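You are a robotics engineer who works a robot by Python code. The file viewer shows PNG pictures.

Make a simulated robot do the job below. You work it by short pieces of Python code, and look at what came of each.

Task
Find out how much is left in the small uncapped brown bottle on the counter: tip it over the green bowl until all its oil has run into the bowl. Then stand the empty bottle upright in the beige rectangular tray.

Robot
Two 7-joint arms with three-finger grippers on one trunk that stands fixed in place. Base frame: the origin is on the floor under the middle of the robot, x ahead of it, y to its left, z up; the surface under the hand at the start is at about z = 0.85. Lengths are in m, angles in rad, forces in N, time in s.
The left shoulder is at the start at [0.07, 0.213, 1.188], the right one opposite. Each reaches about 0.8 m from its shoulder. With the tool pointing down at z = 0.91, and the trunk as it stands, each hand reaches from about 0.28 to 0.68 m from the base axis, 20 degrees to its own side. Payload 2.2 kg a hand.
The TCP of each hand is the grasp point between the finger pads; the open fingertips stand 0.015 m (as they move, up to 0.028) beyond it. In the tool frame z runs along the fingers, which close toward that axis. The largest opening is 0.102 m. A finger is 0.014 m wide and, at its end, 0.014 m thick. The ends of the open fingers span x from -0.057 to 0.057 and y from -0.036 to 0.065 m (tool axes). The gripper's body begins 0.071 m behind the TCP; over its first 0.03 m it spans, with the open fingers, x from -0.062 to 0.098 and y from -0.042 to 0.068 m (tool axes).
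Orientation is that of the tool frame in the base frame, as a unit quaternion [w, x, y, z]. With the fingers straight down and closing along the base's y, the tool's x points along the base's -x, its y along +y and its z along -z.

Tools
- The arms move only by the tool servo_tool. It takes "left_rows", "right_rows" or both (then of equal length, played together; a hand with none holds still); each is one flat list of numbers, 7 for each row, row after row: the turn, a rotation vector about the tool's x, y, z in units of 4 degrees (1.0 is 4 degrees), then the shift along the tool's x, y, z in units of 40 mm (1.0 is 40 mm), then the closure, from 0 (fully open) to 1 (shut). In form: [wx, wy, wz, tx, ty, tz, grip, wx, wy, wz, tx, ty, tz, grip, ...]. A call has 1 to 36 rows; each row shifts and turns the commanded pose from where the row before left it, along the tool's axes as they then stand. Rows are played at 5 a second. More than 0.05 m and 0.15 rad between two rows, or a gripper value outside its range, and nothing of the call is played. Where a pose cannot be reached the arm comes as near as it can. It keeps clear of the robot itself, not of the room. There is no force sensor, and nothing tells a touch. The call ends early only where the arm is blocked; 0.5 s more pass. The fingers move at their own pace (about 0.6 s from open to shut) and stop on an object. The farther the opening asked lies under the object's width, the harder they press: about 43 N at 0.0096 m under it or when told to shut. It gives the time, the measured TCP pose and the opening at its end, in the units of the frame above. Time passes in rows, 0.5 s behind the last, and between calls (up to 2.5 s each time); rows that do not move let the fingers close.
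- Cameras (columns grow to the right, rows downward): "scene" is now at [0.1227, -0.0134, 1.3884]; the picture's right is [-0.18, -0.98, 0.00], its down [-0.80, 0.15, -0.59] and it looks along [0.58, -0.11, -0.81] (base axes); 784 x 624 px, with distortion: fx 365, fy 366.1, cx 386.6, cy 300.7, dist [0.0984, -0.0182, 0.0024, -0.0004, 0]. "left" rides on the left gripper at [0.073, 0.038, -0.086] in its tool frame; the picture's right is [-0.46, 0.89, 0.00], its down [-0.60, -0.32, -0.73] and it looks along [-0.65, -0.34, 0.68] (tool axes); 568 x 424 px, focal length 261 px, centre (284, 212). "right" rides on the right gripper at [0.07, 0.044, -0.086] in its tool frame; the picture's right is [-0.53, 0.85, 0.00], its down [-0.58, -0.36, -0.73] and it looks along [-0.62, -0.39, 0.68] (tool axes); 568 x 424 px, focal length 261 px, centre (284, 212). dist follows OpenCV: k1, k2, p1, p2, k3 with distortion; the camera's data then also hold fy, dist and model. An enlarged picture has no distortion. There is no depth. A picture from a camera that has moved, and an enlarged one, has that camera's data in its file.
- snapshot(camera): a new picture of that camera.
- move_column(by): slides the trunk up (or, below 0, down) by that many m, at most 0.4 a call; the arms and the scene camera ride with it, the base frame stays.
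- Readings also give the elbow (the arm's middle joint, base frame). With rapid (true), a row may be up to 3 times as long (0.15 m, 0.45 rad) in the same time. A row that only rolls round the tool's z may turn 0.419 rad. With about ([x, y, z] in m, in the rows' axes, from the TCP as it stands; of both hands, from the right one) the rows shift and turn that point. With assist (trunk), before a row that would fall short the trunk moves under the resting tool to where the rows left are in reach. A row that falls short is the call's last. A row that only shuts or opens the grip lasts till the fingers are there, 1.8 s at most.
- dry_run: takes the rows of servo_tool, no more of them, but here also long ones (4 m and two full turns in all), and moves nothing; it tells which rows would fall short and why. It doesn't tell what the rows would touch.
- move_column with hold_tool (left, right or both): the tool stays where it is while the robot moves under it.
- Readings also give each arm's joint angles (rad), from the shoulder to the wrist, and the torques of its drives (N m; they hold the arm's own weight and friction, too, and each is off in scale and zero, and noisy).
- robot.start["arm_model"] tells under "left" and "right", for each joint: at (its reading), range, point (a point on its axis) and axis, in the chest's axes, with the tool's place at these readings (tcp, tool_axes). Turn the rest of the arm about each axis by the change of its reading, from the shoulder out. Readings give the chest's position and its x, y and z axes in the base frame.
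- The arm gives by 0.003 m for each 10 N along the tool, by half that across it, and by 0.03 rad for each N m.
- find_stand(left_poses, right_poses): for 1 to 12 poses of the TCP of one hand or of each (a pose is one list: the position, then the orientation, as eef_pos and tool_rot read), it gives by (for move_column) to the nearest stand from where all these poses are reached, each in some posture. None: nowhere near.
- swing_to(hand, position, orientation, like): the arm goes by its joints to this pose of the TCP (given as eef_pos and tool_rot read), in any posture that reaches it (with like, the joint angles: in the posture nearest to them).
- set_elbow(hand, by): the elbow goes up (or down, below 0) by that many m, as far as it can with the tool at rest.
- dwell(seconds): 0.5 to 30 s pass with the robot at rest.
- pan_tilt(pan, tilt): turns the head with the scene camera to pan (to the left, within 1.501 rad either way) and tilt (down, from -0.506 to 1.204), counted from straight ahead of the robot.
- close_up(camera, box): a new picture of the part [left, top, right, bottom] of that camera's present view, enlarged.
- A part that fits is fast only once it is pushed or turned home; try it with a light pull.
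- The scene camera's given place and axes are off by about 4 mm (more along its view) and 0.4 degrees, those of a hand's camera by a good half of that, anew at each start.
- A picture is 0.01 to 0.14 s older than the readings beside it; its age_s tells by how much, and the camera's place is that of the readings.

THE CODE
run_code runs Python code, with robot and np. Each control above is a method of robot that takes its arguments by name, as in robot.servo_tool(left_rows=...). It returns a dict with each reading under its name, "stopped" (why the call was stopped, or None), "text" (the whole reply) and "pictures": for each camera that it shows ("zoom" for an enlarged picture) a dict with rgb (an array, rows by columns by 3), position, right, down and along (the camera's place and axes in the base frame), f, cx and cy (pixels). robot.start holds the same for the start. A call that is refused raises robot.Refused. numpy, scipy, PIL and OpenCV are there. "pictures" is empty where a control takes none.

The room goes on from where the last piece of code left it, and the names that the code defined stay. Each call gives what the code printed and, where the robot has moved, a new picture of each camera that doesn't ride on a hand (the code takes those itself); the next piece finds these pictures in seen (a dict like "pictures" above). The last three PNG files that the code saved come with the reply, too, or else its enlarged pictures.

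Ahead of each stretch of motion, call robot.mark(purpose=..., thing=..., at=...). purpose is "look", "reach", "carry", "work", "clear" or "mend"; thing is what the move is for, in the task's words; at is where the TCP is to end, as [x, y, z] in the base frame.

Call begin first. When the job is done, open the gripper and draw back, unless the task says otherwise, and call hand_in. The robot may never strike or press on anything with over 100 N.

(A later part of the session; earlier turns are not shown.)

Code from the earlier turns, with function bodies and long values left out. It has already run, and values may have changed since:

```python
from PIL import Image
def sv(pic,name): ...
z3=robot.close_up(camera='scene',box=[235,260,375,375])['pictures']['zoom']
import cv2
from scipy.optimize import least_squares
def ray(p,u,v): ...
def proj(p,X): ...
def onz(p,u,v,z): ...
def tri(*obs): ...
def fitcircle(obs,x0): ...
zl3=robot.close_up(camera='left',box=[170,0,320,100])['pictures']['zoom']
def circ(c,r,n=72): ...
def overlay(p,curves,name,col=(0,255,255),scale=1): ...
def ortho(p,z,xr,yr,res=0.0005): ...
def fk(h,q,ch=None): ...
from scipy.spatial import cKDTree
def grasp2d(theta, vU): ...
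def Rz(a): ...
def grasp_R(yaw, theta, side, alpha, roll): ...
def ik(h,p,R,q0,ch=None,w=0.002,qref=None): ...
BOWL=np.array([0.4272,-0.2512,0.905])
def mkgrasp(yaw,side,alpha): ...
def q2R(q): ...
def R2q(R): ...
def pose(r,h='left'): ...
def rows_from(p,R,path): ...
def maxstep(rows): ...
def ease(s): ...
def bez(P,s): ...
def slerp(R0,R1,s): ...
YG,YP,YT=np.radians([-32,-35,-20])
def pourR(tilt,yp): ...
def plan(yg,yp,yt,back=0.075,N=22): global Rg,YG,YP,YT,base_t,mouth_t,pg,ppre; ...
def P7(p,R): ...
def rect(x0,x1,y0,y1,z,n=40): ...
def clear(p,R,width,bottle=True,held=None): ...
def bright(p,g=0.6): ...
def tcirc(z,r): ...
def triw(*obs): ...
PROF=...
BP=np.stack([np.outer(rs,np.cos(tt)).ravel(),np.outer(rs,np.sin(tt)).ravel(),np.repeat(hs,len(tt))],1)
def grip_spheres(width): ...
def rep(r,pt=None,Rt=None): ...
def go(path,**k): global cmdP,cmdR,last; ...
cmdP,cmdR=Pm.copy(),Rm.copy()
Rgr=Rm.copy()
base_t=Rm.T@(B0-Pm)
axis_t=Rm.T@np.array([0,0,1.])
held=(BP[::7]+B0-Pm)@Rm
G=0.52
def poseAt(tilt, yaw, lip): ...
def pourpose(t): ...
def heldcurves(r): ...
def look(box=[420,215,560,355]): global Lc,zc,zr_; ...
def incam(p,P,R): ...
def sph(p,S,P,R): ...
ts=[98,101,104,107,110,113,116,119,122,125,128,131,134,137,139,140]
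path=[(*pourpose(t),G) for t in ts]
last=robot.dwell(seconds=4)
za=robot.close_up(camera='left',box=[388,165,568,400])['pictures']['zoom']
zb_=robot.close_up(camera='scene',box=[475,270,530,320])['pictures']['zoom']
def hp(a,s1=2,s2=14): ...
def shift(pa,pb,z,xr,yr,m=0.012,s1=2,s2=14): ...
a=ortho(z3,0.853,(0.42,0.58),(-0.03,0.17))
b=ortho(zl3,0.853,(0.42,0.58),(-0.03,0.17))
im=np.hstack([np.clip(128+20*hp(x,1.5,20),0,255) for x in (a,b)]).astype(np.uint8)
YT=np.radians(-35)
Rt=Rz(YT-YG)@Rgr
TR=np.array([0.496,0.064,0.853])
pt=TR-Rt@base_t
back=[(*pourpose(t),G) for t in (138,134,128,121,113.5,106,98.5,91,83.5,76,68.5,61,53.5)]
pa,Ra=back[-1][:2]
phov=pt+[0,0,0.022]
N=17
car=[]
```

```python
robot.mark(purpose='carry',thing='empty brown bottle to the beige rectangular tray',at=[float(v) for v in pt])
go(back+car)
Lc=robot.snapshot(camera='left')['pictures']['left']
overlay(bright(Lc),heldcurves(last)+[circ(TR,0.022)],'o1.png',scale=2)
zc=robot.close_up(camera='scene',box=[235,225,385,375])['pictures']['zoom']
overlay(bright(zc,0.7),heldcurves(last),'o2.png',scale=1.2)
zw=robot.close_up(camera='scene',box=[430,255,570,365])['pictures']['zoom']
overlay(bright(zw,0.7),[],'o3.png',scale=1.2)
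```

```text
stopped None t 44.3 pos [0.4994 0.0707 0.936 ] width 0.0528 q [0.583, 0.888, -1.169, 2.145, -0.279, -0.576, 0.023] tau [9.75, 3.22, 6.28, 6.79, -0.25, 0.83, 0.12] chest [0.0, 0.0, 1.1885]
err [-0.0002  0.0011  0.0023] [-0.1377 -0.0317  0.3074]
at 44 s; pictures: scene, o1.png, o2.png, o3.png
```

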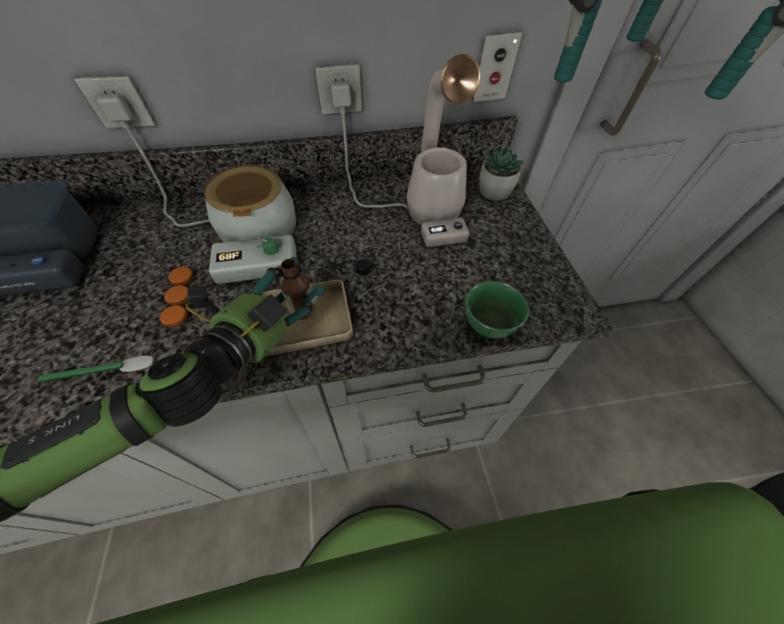

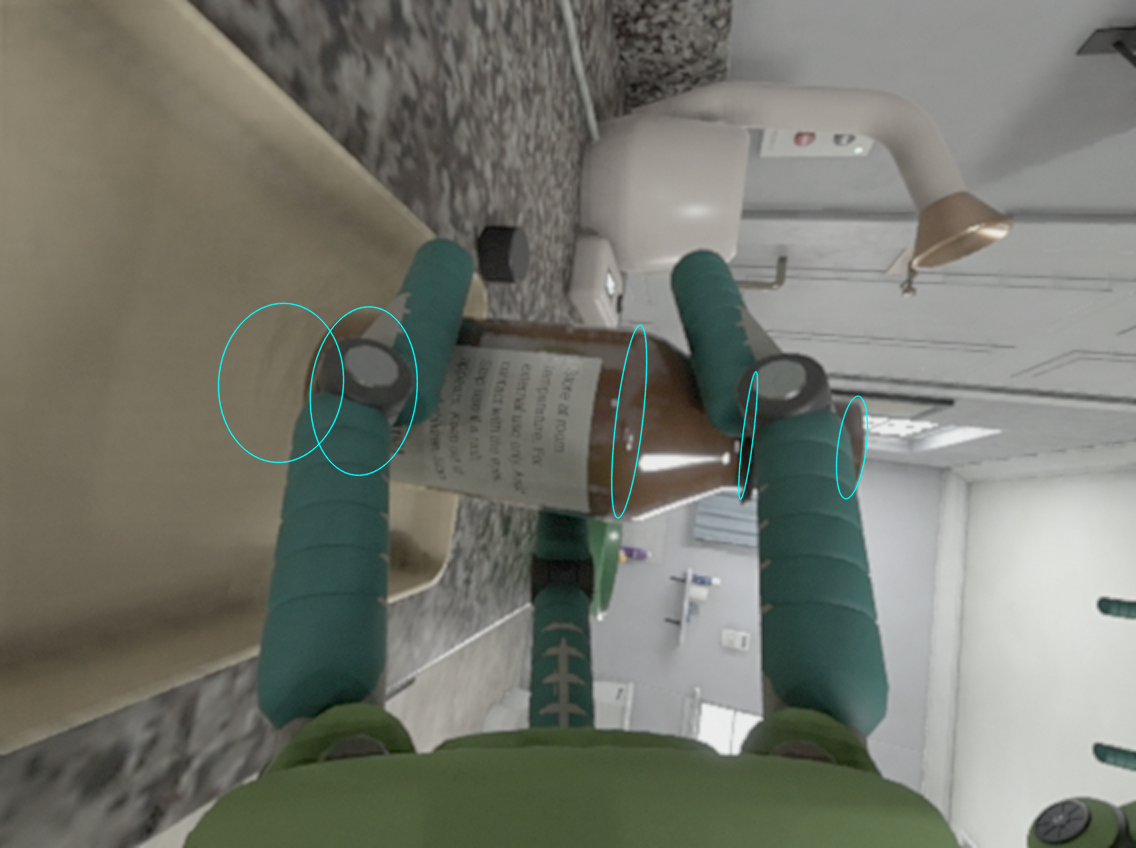

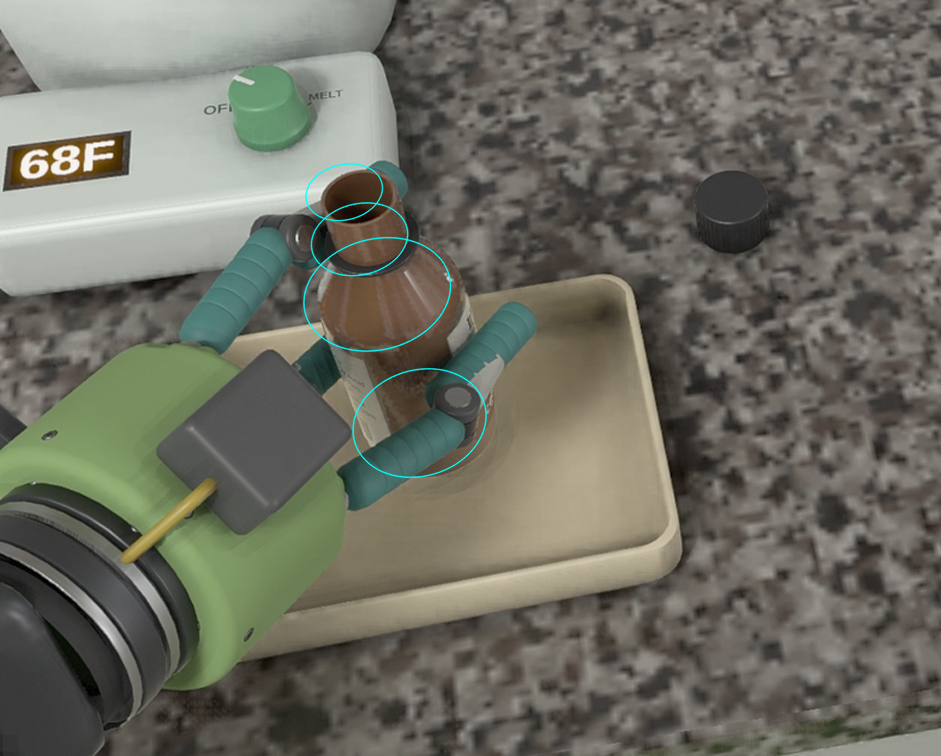

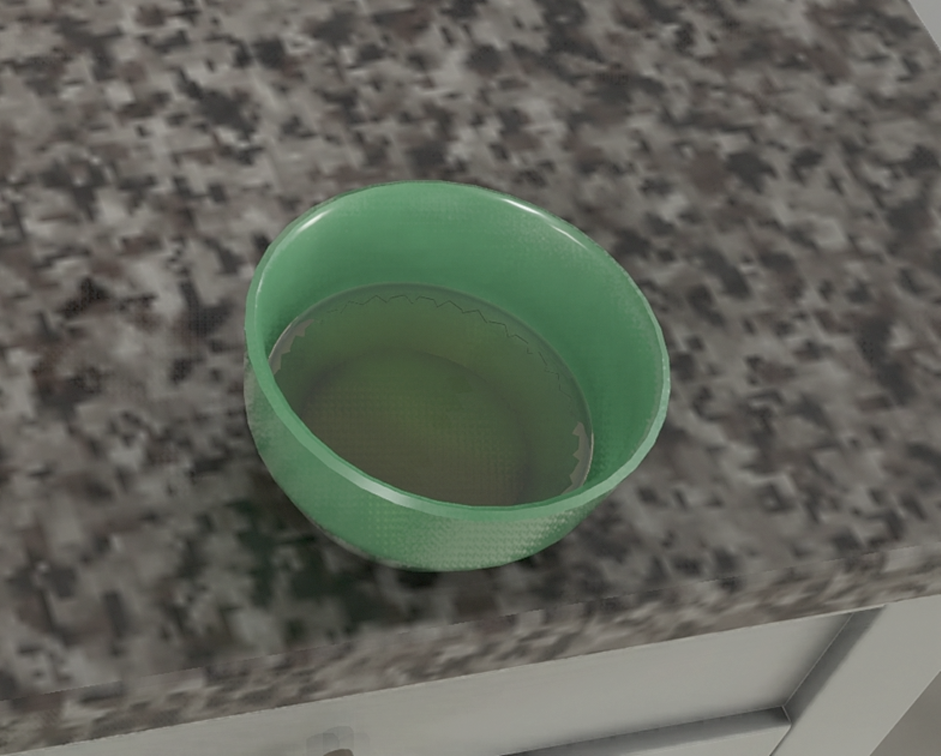

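```python
tau0=np.array(last['left_joint torques'])
pt2=pt+[0,0,-0.0005]
p_=cmdP.copy()
path=[(p_+(pt2-p_)*s,Rt,G) for s in (0.2,0.5,0.75,0.9,1.0,1.0)]
robot.mark(purpose='carry',thing='empty brown bottle to the beige rectangular tray',at=[float(v) for v in pt2])
go(path)
print(np.array(last['left_joint torques'])-tau0)
Lc=robot.close_up(camera='left',box=[90,110,310,275])['pictures']['zoom']
overlay(bright(Lc),heldcurves(last)[:1],'o1.png',scale=2)
zc=robot.close_up(camera='scene',box=[255,255,355,355])['pictures']['zoom']
overlay(bright(zc,0.7),[],'o2.png',scale=1.2)
```

```text
stopped None t 45.8 pos [0.5009 0.0696 0.9118] width 0.0528 q [0.52, 0.859, -1.147, 2.086, -0.356, -0.529, 0.049] tau [8.26, 2.29, 5.69, 7.06, -0.11, 0.75, 0.1] chest [-0.0001, 0.0, 1.1886]
err [0.0013 0.     0.0006] [-0.1377 -0.0317  0.3074]
[-1.49 -0.93 -0.59  0.27  0.14 -0.08 -0.02]
at 46 s; pictures: scene, o1.png, o2.png
```

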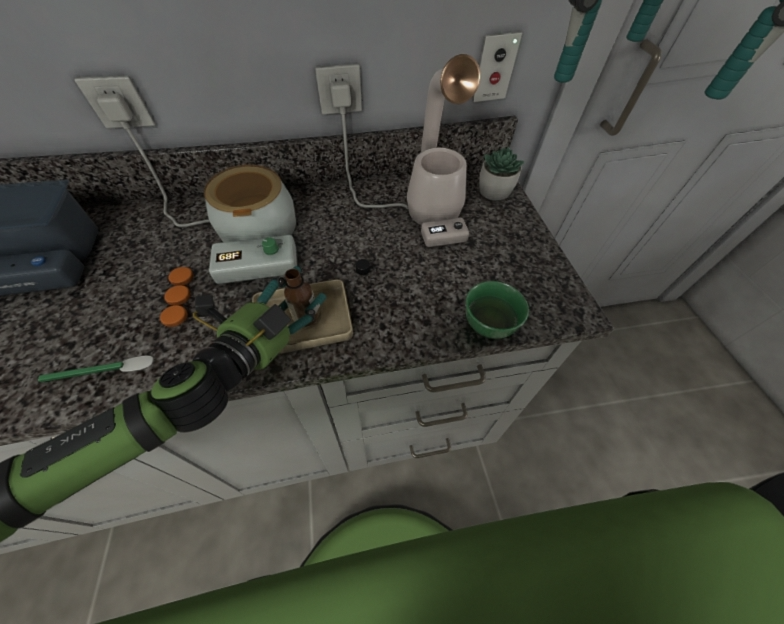

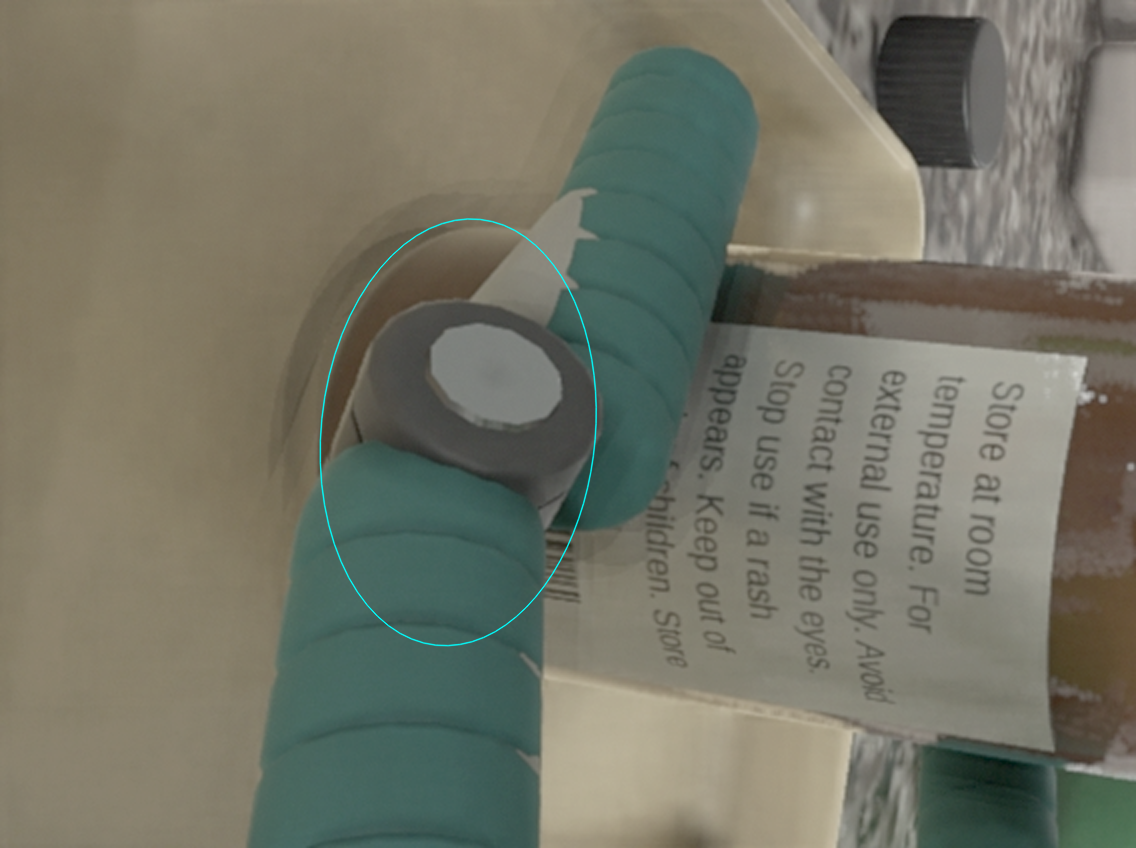

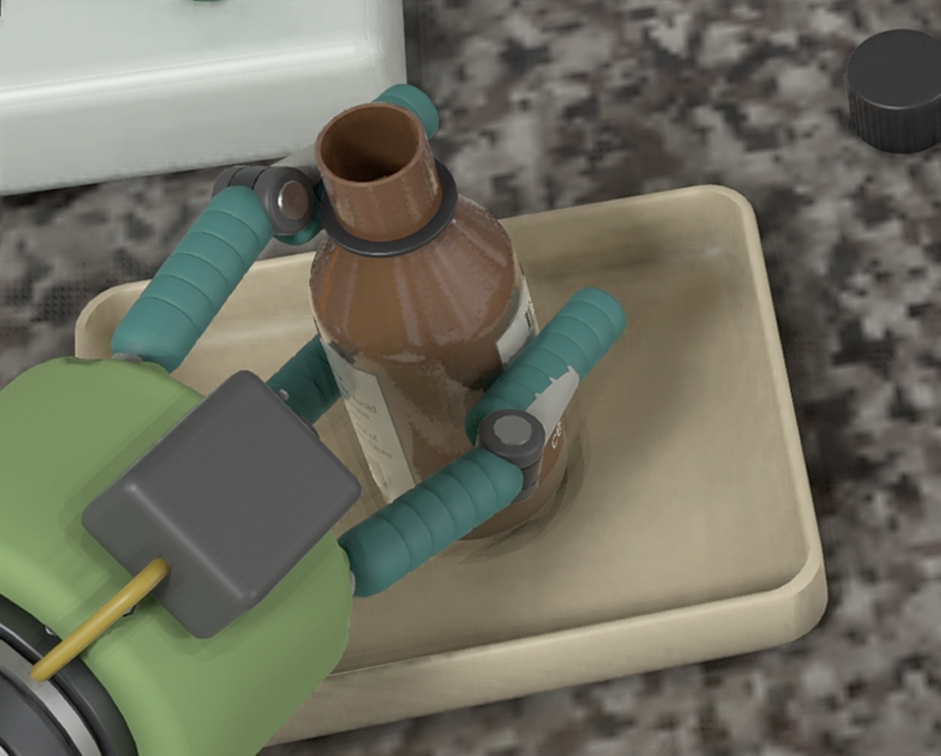

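```python
Pm,Rm=pose(last)
Bn=cmdP+Rt@base_t+[0.0005,0,0];botT=cKDTree(BP+Bn);print(Bn)
pr=cmdP+[0,0,-0.001]
rel=[(pr,Rt,G),(pr,Rt,G),(pr,Rt,0.44),(pr,Rt,0.37),(pr,Rt,0.29),(pr,Rt,0.21),(pr,Rt,0.21)]
pe=pr-0.10*Rt[:,2]+[0.02,0.04,0.06];Re=Rz(np.radians(-12))@Rt
N=10;out=[]
for i in range(1,N+1):
    s=ease(i/N)
    out.append((bez([pr,pr-0.045*Rt[:,2]+[0,0,0.012],pr-0.09*Rt[:,2]+[0,0,0.025],pe],s),slerp(Rt,Re,ease(np.clip((s-0.3)/0.7,0,1))),0.21 if i<=5 else 0.21*max(0,(8-i)/3)))
for p,R,g in rel[-1:]+out: print(p,round(g,2),clear(p,R,0.1*(1-g)))
print(maxstep(rows_from(cmdP,cmdR,rel+out)))
print(robot.dry_run(left_rows=rows_from(cmdP,cmdR,rel+out))['text'])
```

```text
[0.4965 0.064  0.8525]
[0.4996 0.0696 0.9102] 0.21 {'tray': 0.0133, 'bowl': 0.2237, 'machine': 0.0737, 'counter': 0.0133, 'bottle': 0.0024}
[0.4966 0.0717 0.9122] 0.21 {'tray': 0.0158, 'bowl': 0.2251, 'machine': 0.0761, 'counter': 0.0153, 'bottle': 0.0027}
[0.4886 0.0773 0.9176] 0.21 {'tray': 0.0127, 'bowl': 0.2292, 'machine': 0.0832, 'counter': 0.0207, 'bottle': 0.0037}
[0.477  0.0859 0.9257] 0.21 {'tray': 0.0116, 'bowl': 0.2362, 'machine': 0.0941, 'counter': 0.0289, 'bottle': 0.0059}
[0.464  0.0967 0.936 ] 0.21 {'tray': 0.018, 'bowl': 0.2462, 'machine': 0.1071, 'counter': 0.0391, 'bottle': 0.0135}
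[0.452  0.1094 0.9478] 0.21 {'tray': 0.0313, 'bowl': 0.26, 'machine': 0.1195, 'counter': 0.051, 'bottle': 0.0298}
[0.4432 0.1234 0.9606] 0.14 {'tray': 0.0377, 'bowl': 0.2753, 'machine': 0.1294, 'counter': 0.0615, 'bottle': 0.0515}
[0.4387 0.1379 0.9733] 0.07 {'tray': 0.0497, 'bowl': 0.2926, 'machine': 0.1357, 'counter': 0.0721, 'bottle': 0.0717}
[0.438  0.1512 0.9846] 0.0 {'tray': 0.0637, 'bowl': 0.3086, 'machine': 0.1389, 'counter': 0.0814, 'bottle': 0.0845}
[0.4394 0.1609 0.9928] 0.0 {'tray': 0.0752, 'bowl': 0.3203, 'machine': 0.1403, 'counter': 0.0896, 'bottle': 0.0897}
[0.4403 0.1647 0.9959] 0.0 {'tray': 0.0798, 'bowl': 0.3247, 'machine': 0.1407, 'counter': 0.0927, 'bottle': 0.0914}
(np.float64(0.062300631430757814), np.float64(0.021079574147542805))
every row is in reach
at 46 s; pictures: scene
```

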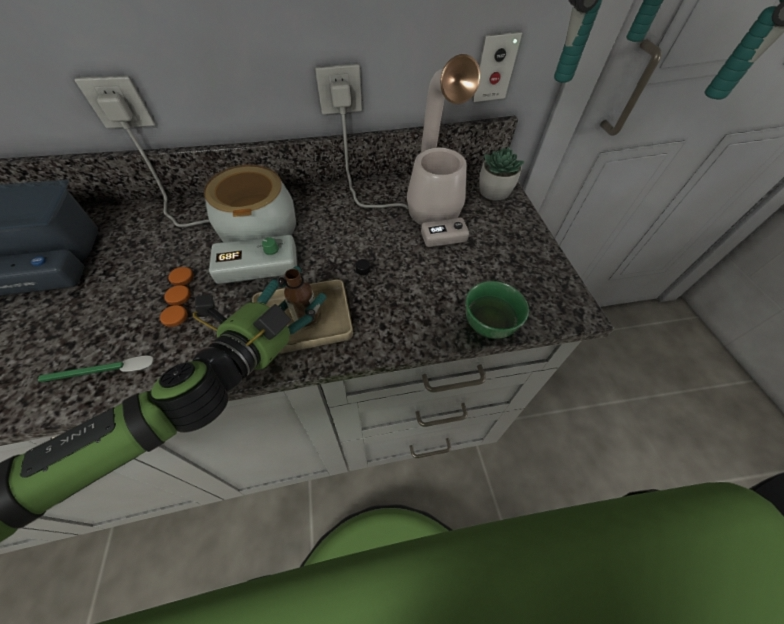

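```python
lat=Rz(YT)@np.array([0,1.,0]);ps=pr+0.003*lat
rel=[(pr,Rt,G),(pr,Rt,G),(pr,Rt,0.44),(pr,Rt,0.36),(pr,Rt,0.28),(pr+0.0015*lat,Rt,0.20),(ps,Rt,0.20)]
out=[]
for i in range(1,N+1):
    s=ease(i/N)
    out.append((bez([ps,ps-0.045*Rt[:,2]+[0,0,0.012],ps-0.09*Rt[:,2]+[0,0,0.025],pe],s),slerp(Rt,Re,ease(np.clip((s-0.3)/0.7,0,1))),0.20 if i<=5 else 0.20*max(0,(8-i)/3)))
cl=[min(clear(p,R,0.1*(1-g)).values()) for p,R,g in rel[-1:]+out];print(cl);assert min(cl)>0.004
robot.mark(purpose='clear',thing='empty brown bottle in the beige rectangular tray',at=[float(v) for v in pe])
go(rel+out)
Lf=robot.snapshot(camera='left')['pictures']['left']
cs=[circ([Bn[0],Bn[1],0.853+h],r) for h,r in PROF[[1,2,5,8]]]
overlay(bright(Lf),cs,'o1.png',scale=1.8)
zc=robot.close_up(camera='scene',box=[235,240,385,375])['pictures']['zoom']
overlay(bright(zc,0.7),[],'o2.png',scale=1.2)
zw=robot.close_up(camera='scene',box=[370,240,570,380])['pictures']['zoom']
overlay(bright(zw,0.7),[],'o3.png',scale=1.3)
```

```text
[0.0056, 0.0059, 0.0067, 0.009, 0.0161, 0.0305, 0.0373, 0.0499, 0.064, 0.0753, 0.0798]
stopped None t 49.7 pos [0.4427 0.1638 0.9975] width 0.1002 q [0.464, 1.421, -0.953, 2.316, -0.276, -0.084, 0.232] tau [6.76, 8.0, 6.02, 4.98, 0.42, 0.62, 0.1] chest [-0.0001, 0.0, 1.1885]
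err [ 0.0024 -0.0009  0.0016] [0.1295 0.1214 0.339 ]
at 50 s; pictures: scene, o1.png, o2.png, o3.png
```

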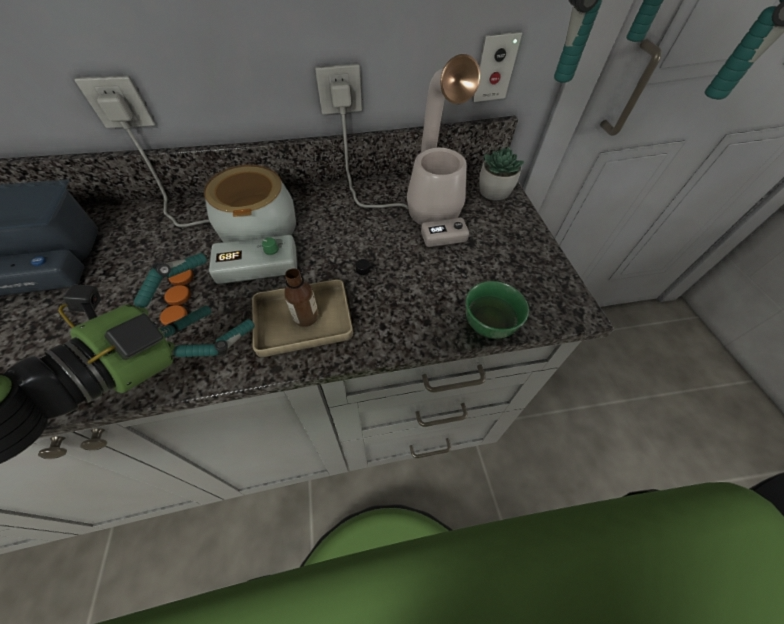

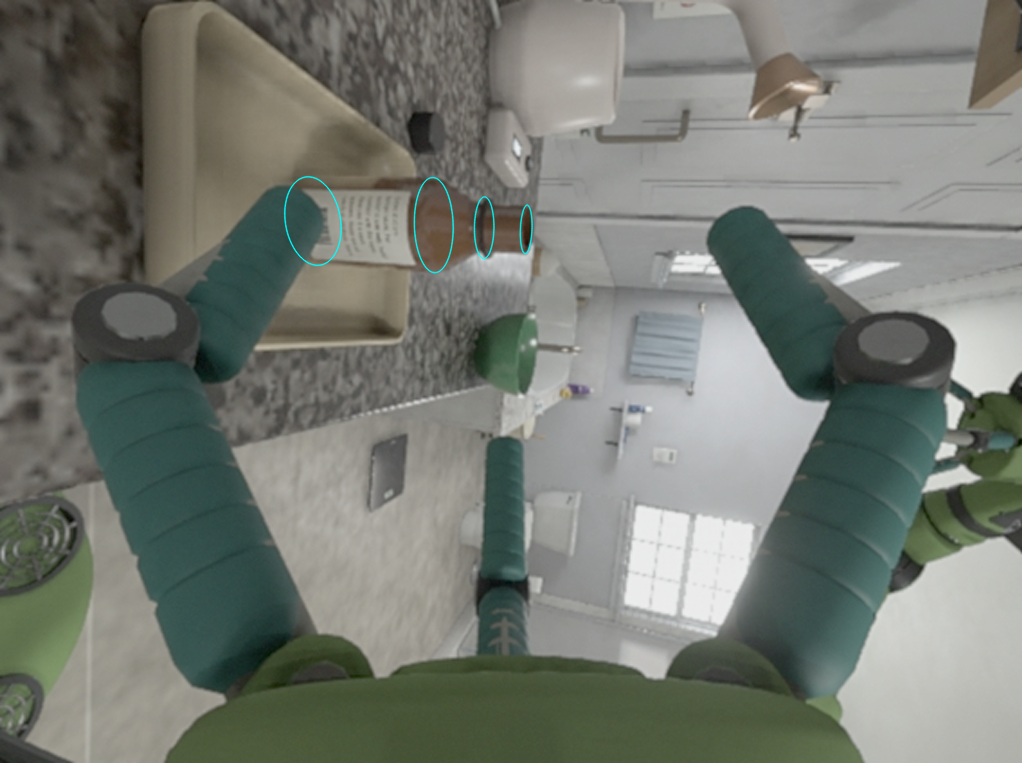

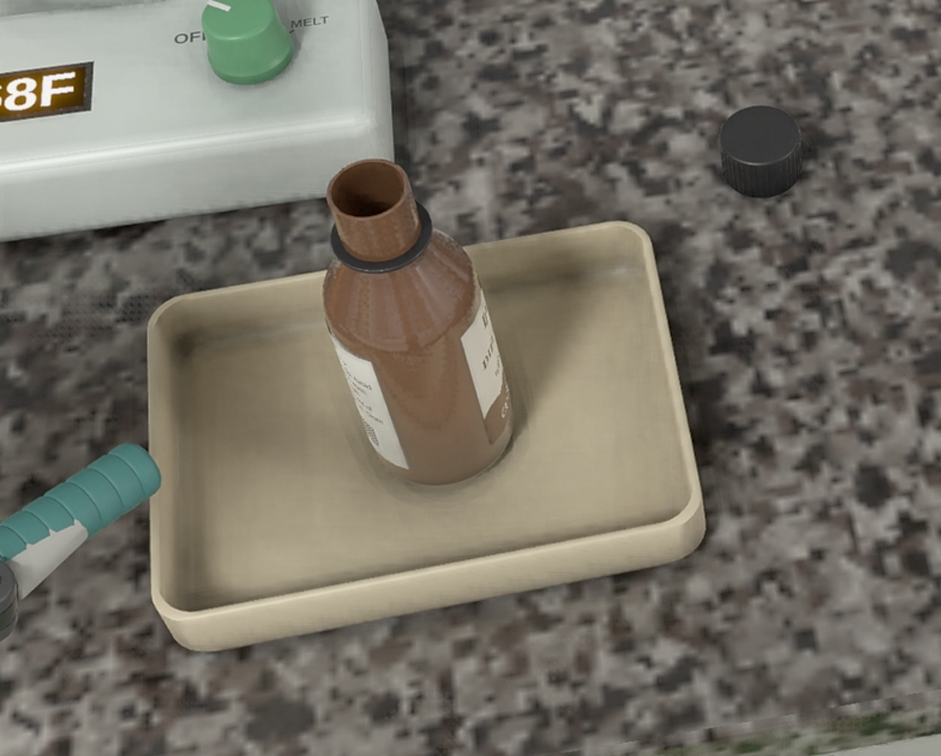

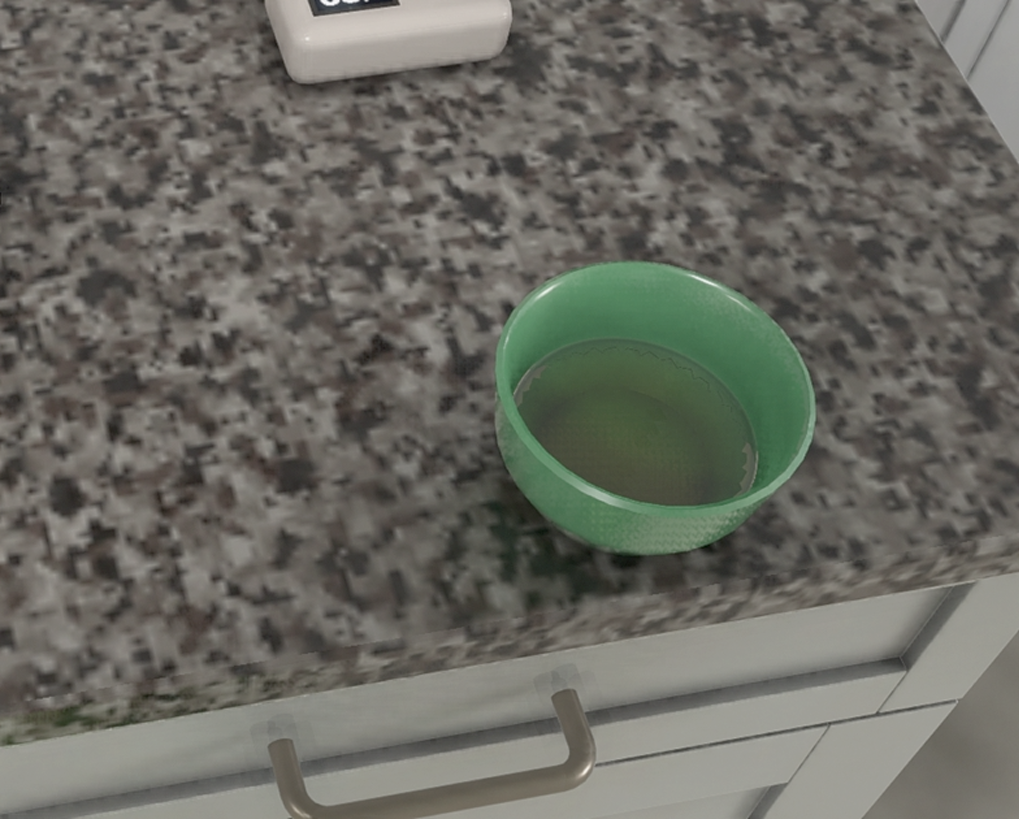

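```python
zq=robot.close_up(camera='scene',box=[430,255,570,365])['pictures']['zoom']
pts=[(u/1.2,v/1.2) for u,v in [(272,355),(300,318),(350,292),(410,284),(470,294),(530,325),(575,375),(594,430),(588,478)]]
rimp=[(u/1.2,v/1.2) for u,v in [(245,325),(265,258),(330,200),(420,180),(520,198),(610,255),(669,370),(635,468),(510,518),(400,503),(290,430)]]
def f1(pts,z):
    Q=np.array([onz(zq,u,v,z) for u,v in pts])
    s=least_squares(lambda x:np.hypot(Q[:,0]-x[0],Q[:,1]-x[1])-x[2],[.43,-.25,.04]);return s.x
c=f1(rimp,0.905);print('rim',c)
zs_=np.arange(0.86,0.89,0.0005);d=[np.linalg.norm(f1(pts,z)[:2]-c[:2]) for z in zs_];zl=zs_[np.argmin(d)];r1=f1(pts,zl)[2]
h=zl-0.8538;r0=0.0286
print('level',zl,'r',r1,'ml',np.pi*h*(r0*r0+r0*r1+r1*r1)/3*1e6)
zq2=robot.close_up(camera='right',box=[250,0,380,95])['pictures']['zoom'];overlay(bright(zq2,0.7),[circ([BOWL[0],BOWL[1],zl],r1)],'o1.png',scale=1.5)
```

```text
rim [ 0.4283 -0.2499  0.0489]
level 0.8749999999999983 r 0.039816198063077686 ml 78.6352132379206
at 50 s; pictures: o1.png
```

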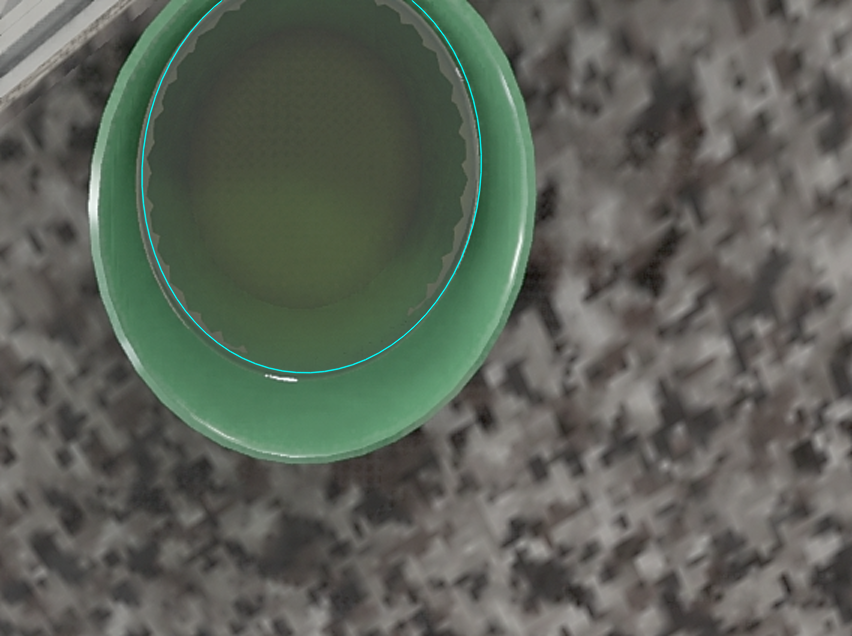

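Request:
hand_in()

```text
Handed in.
```

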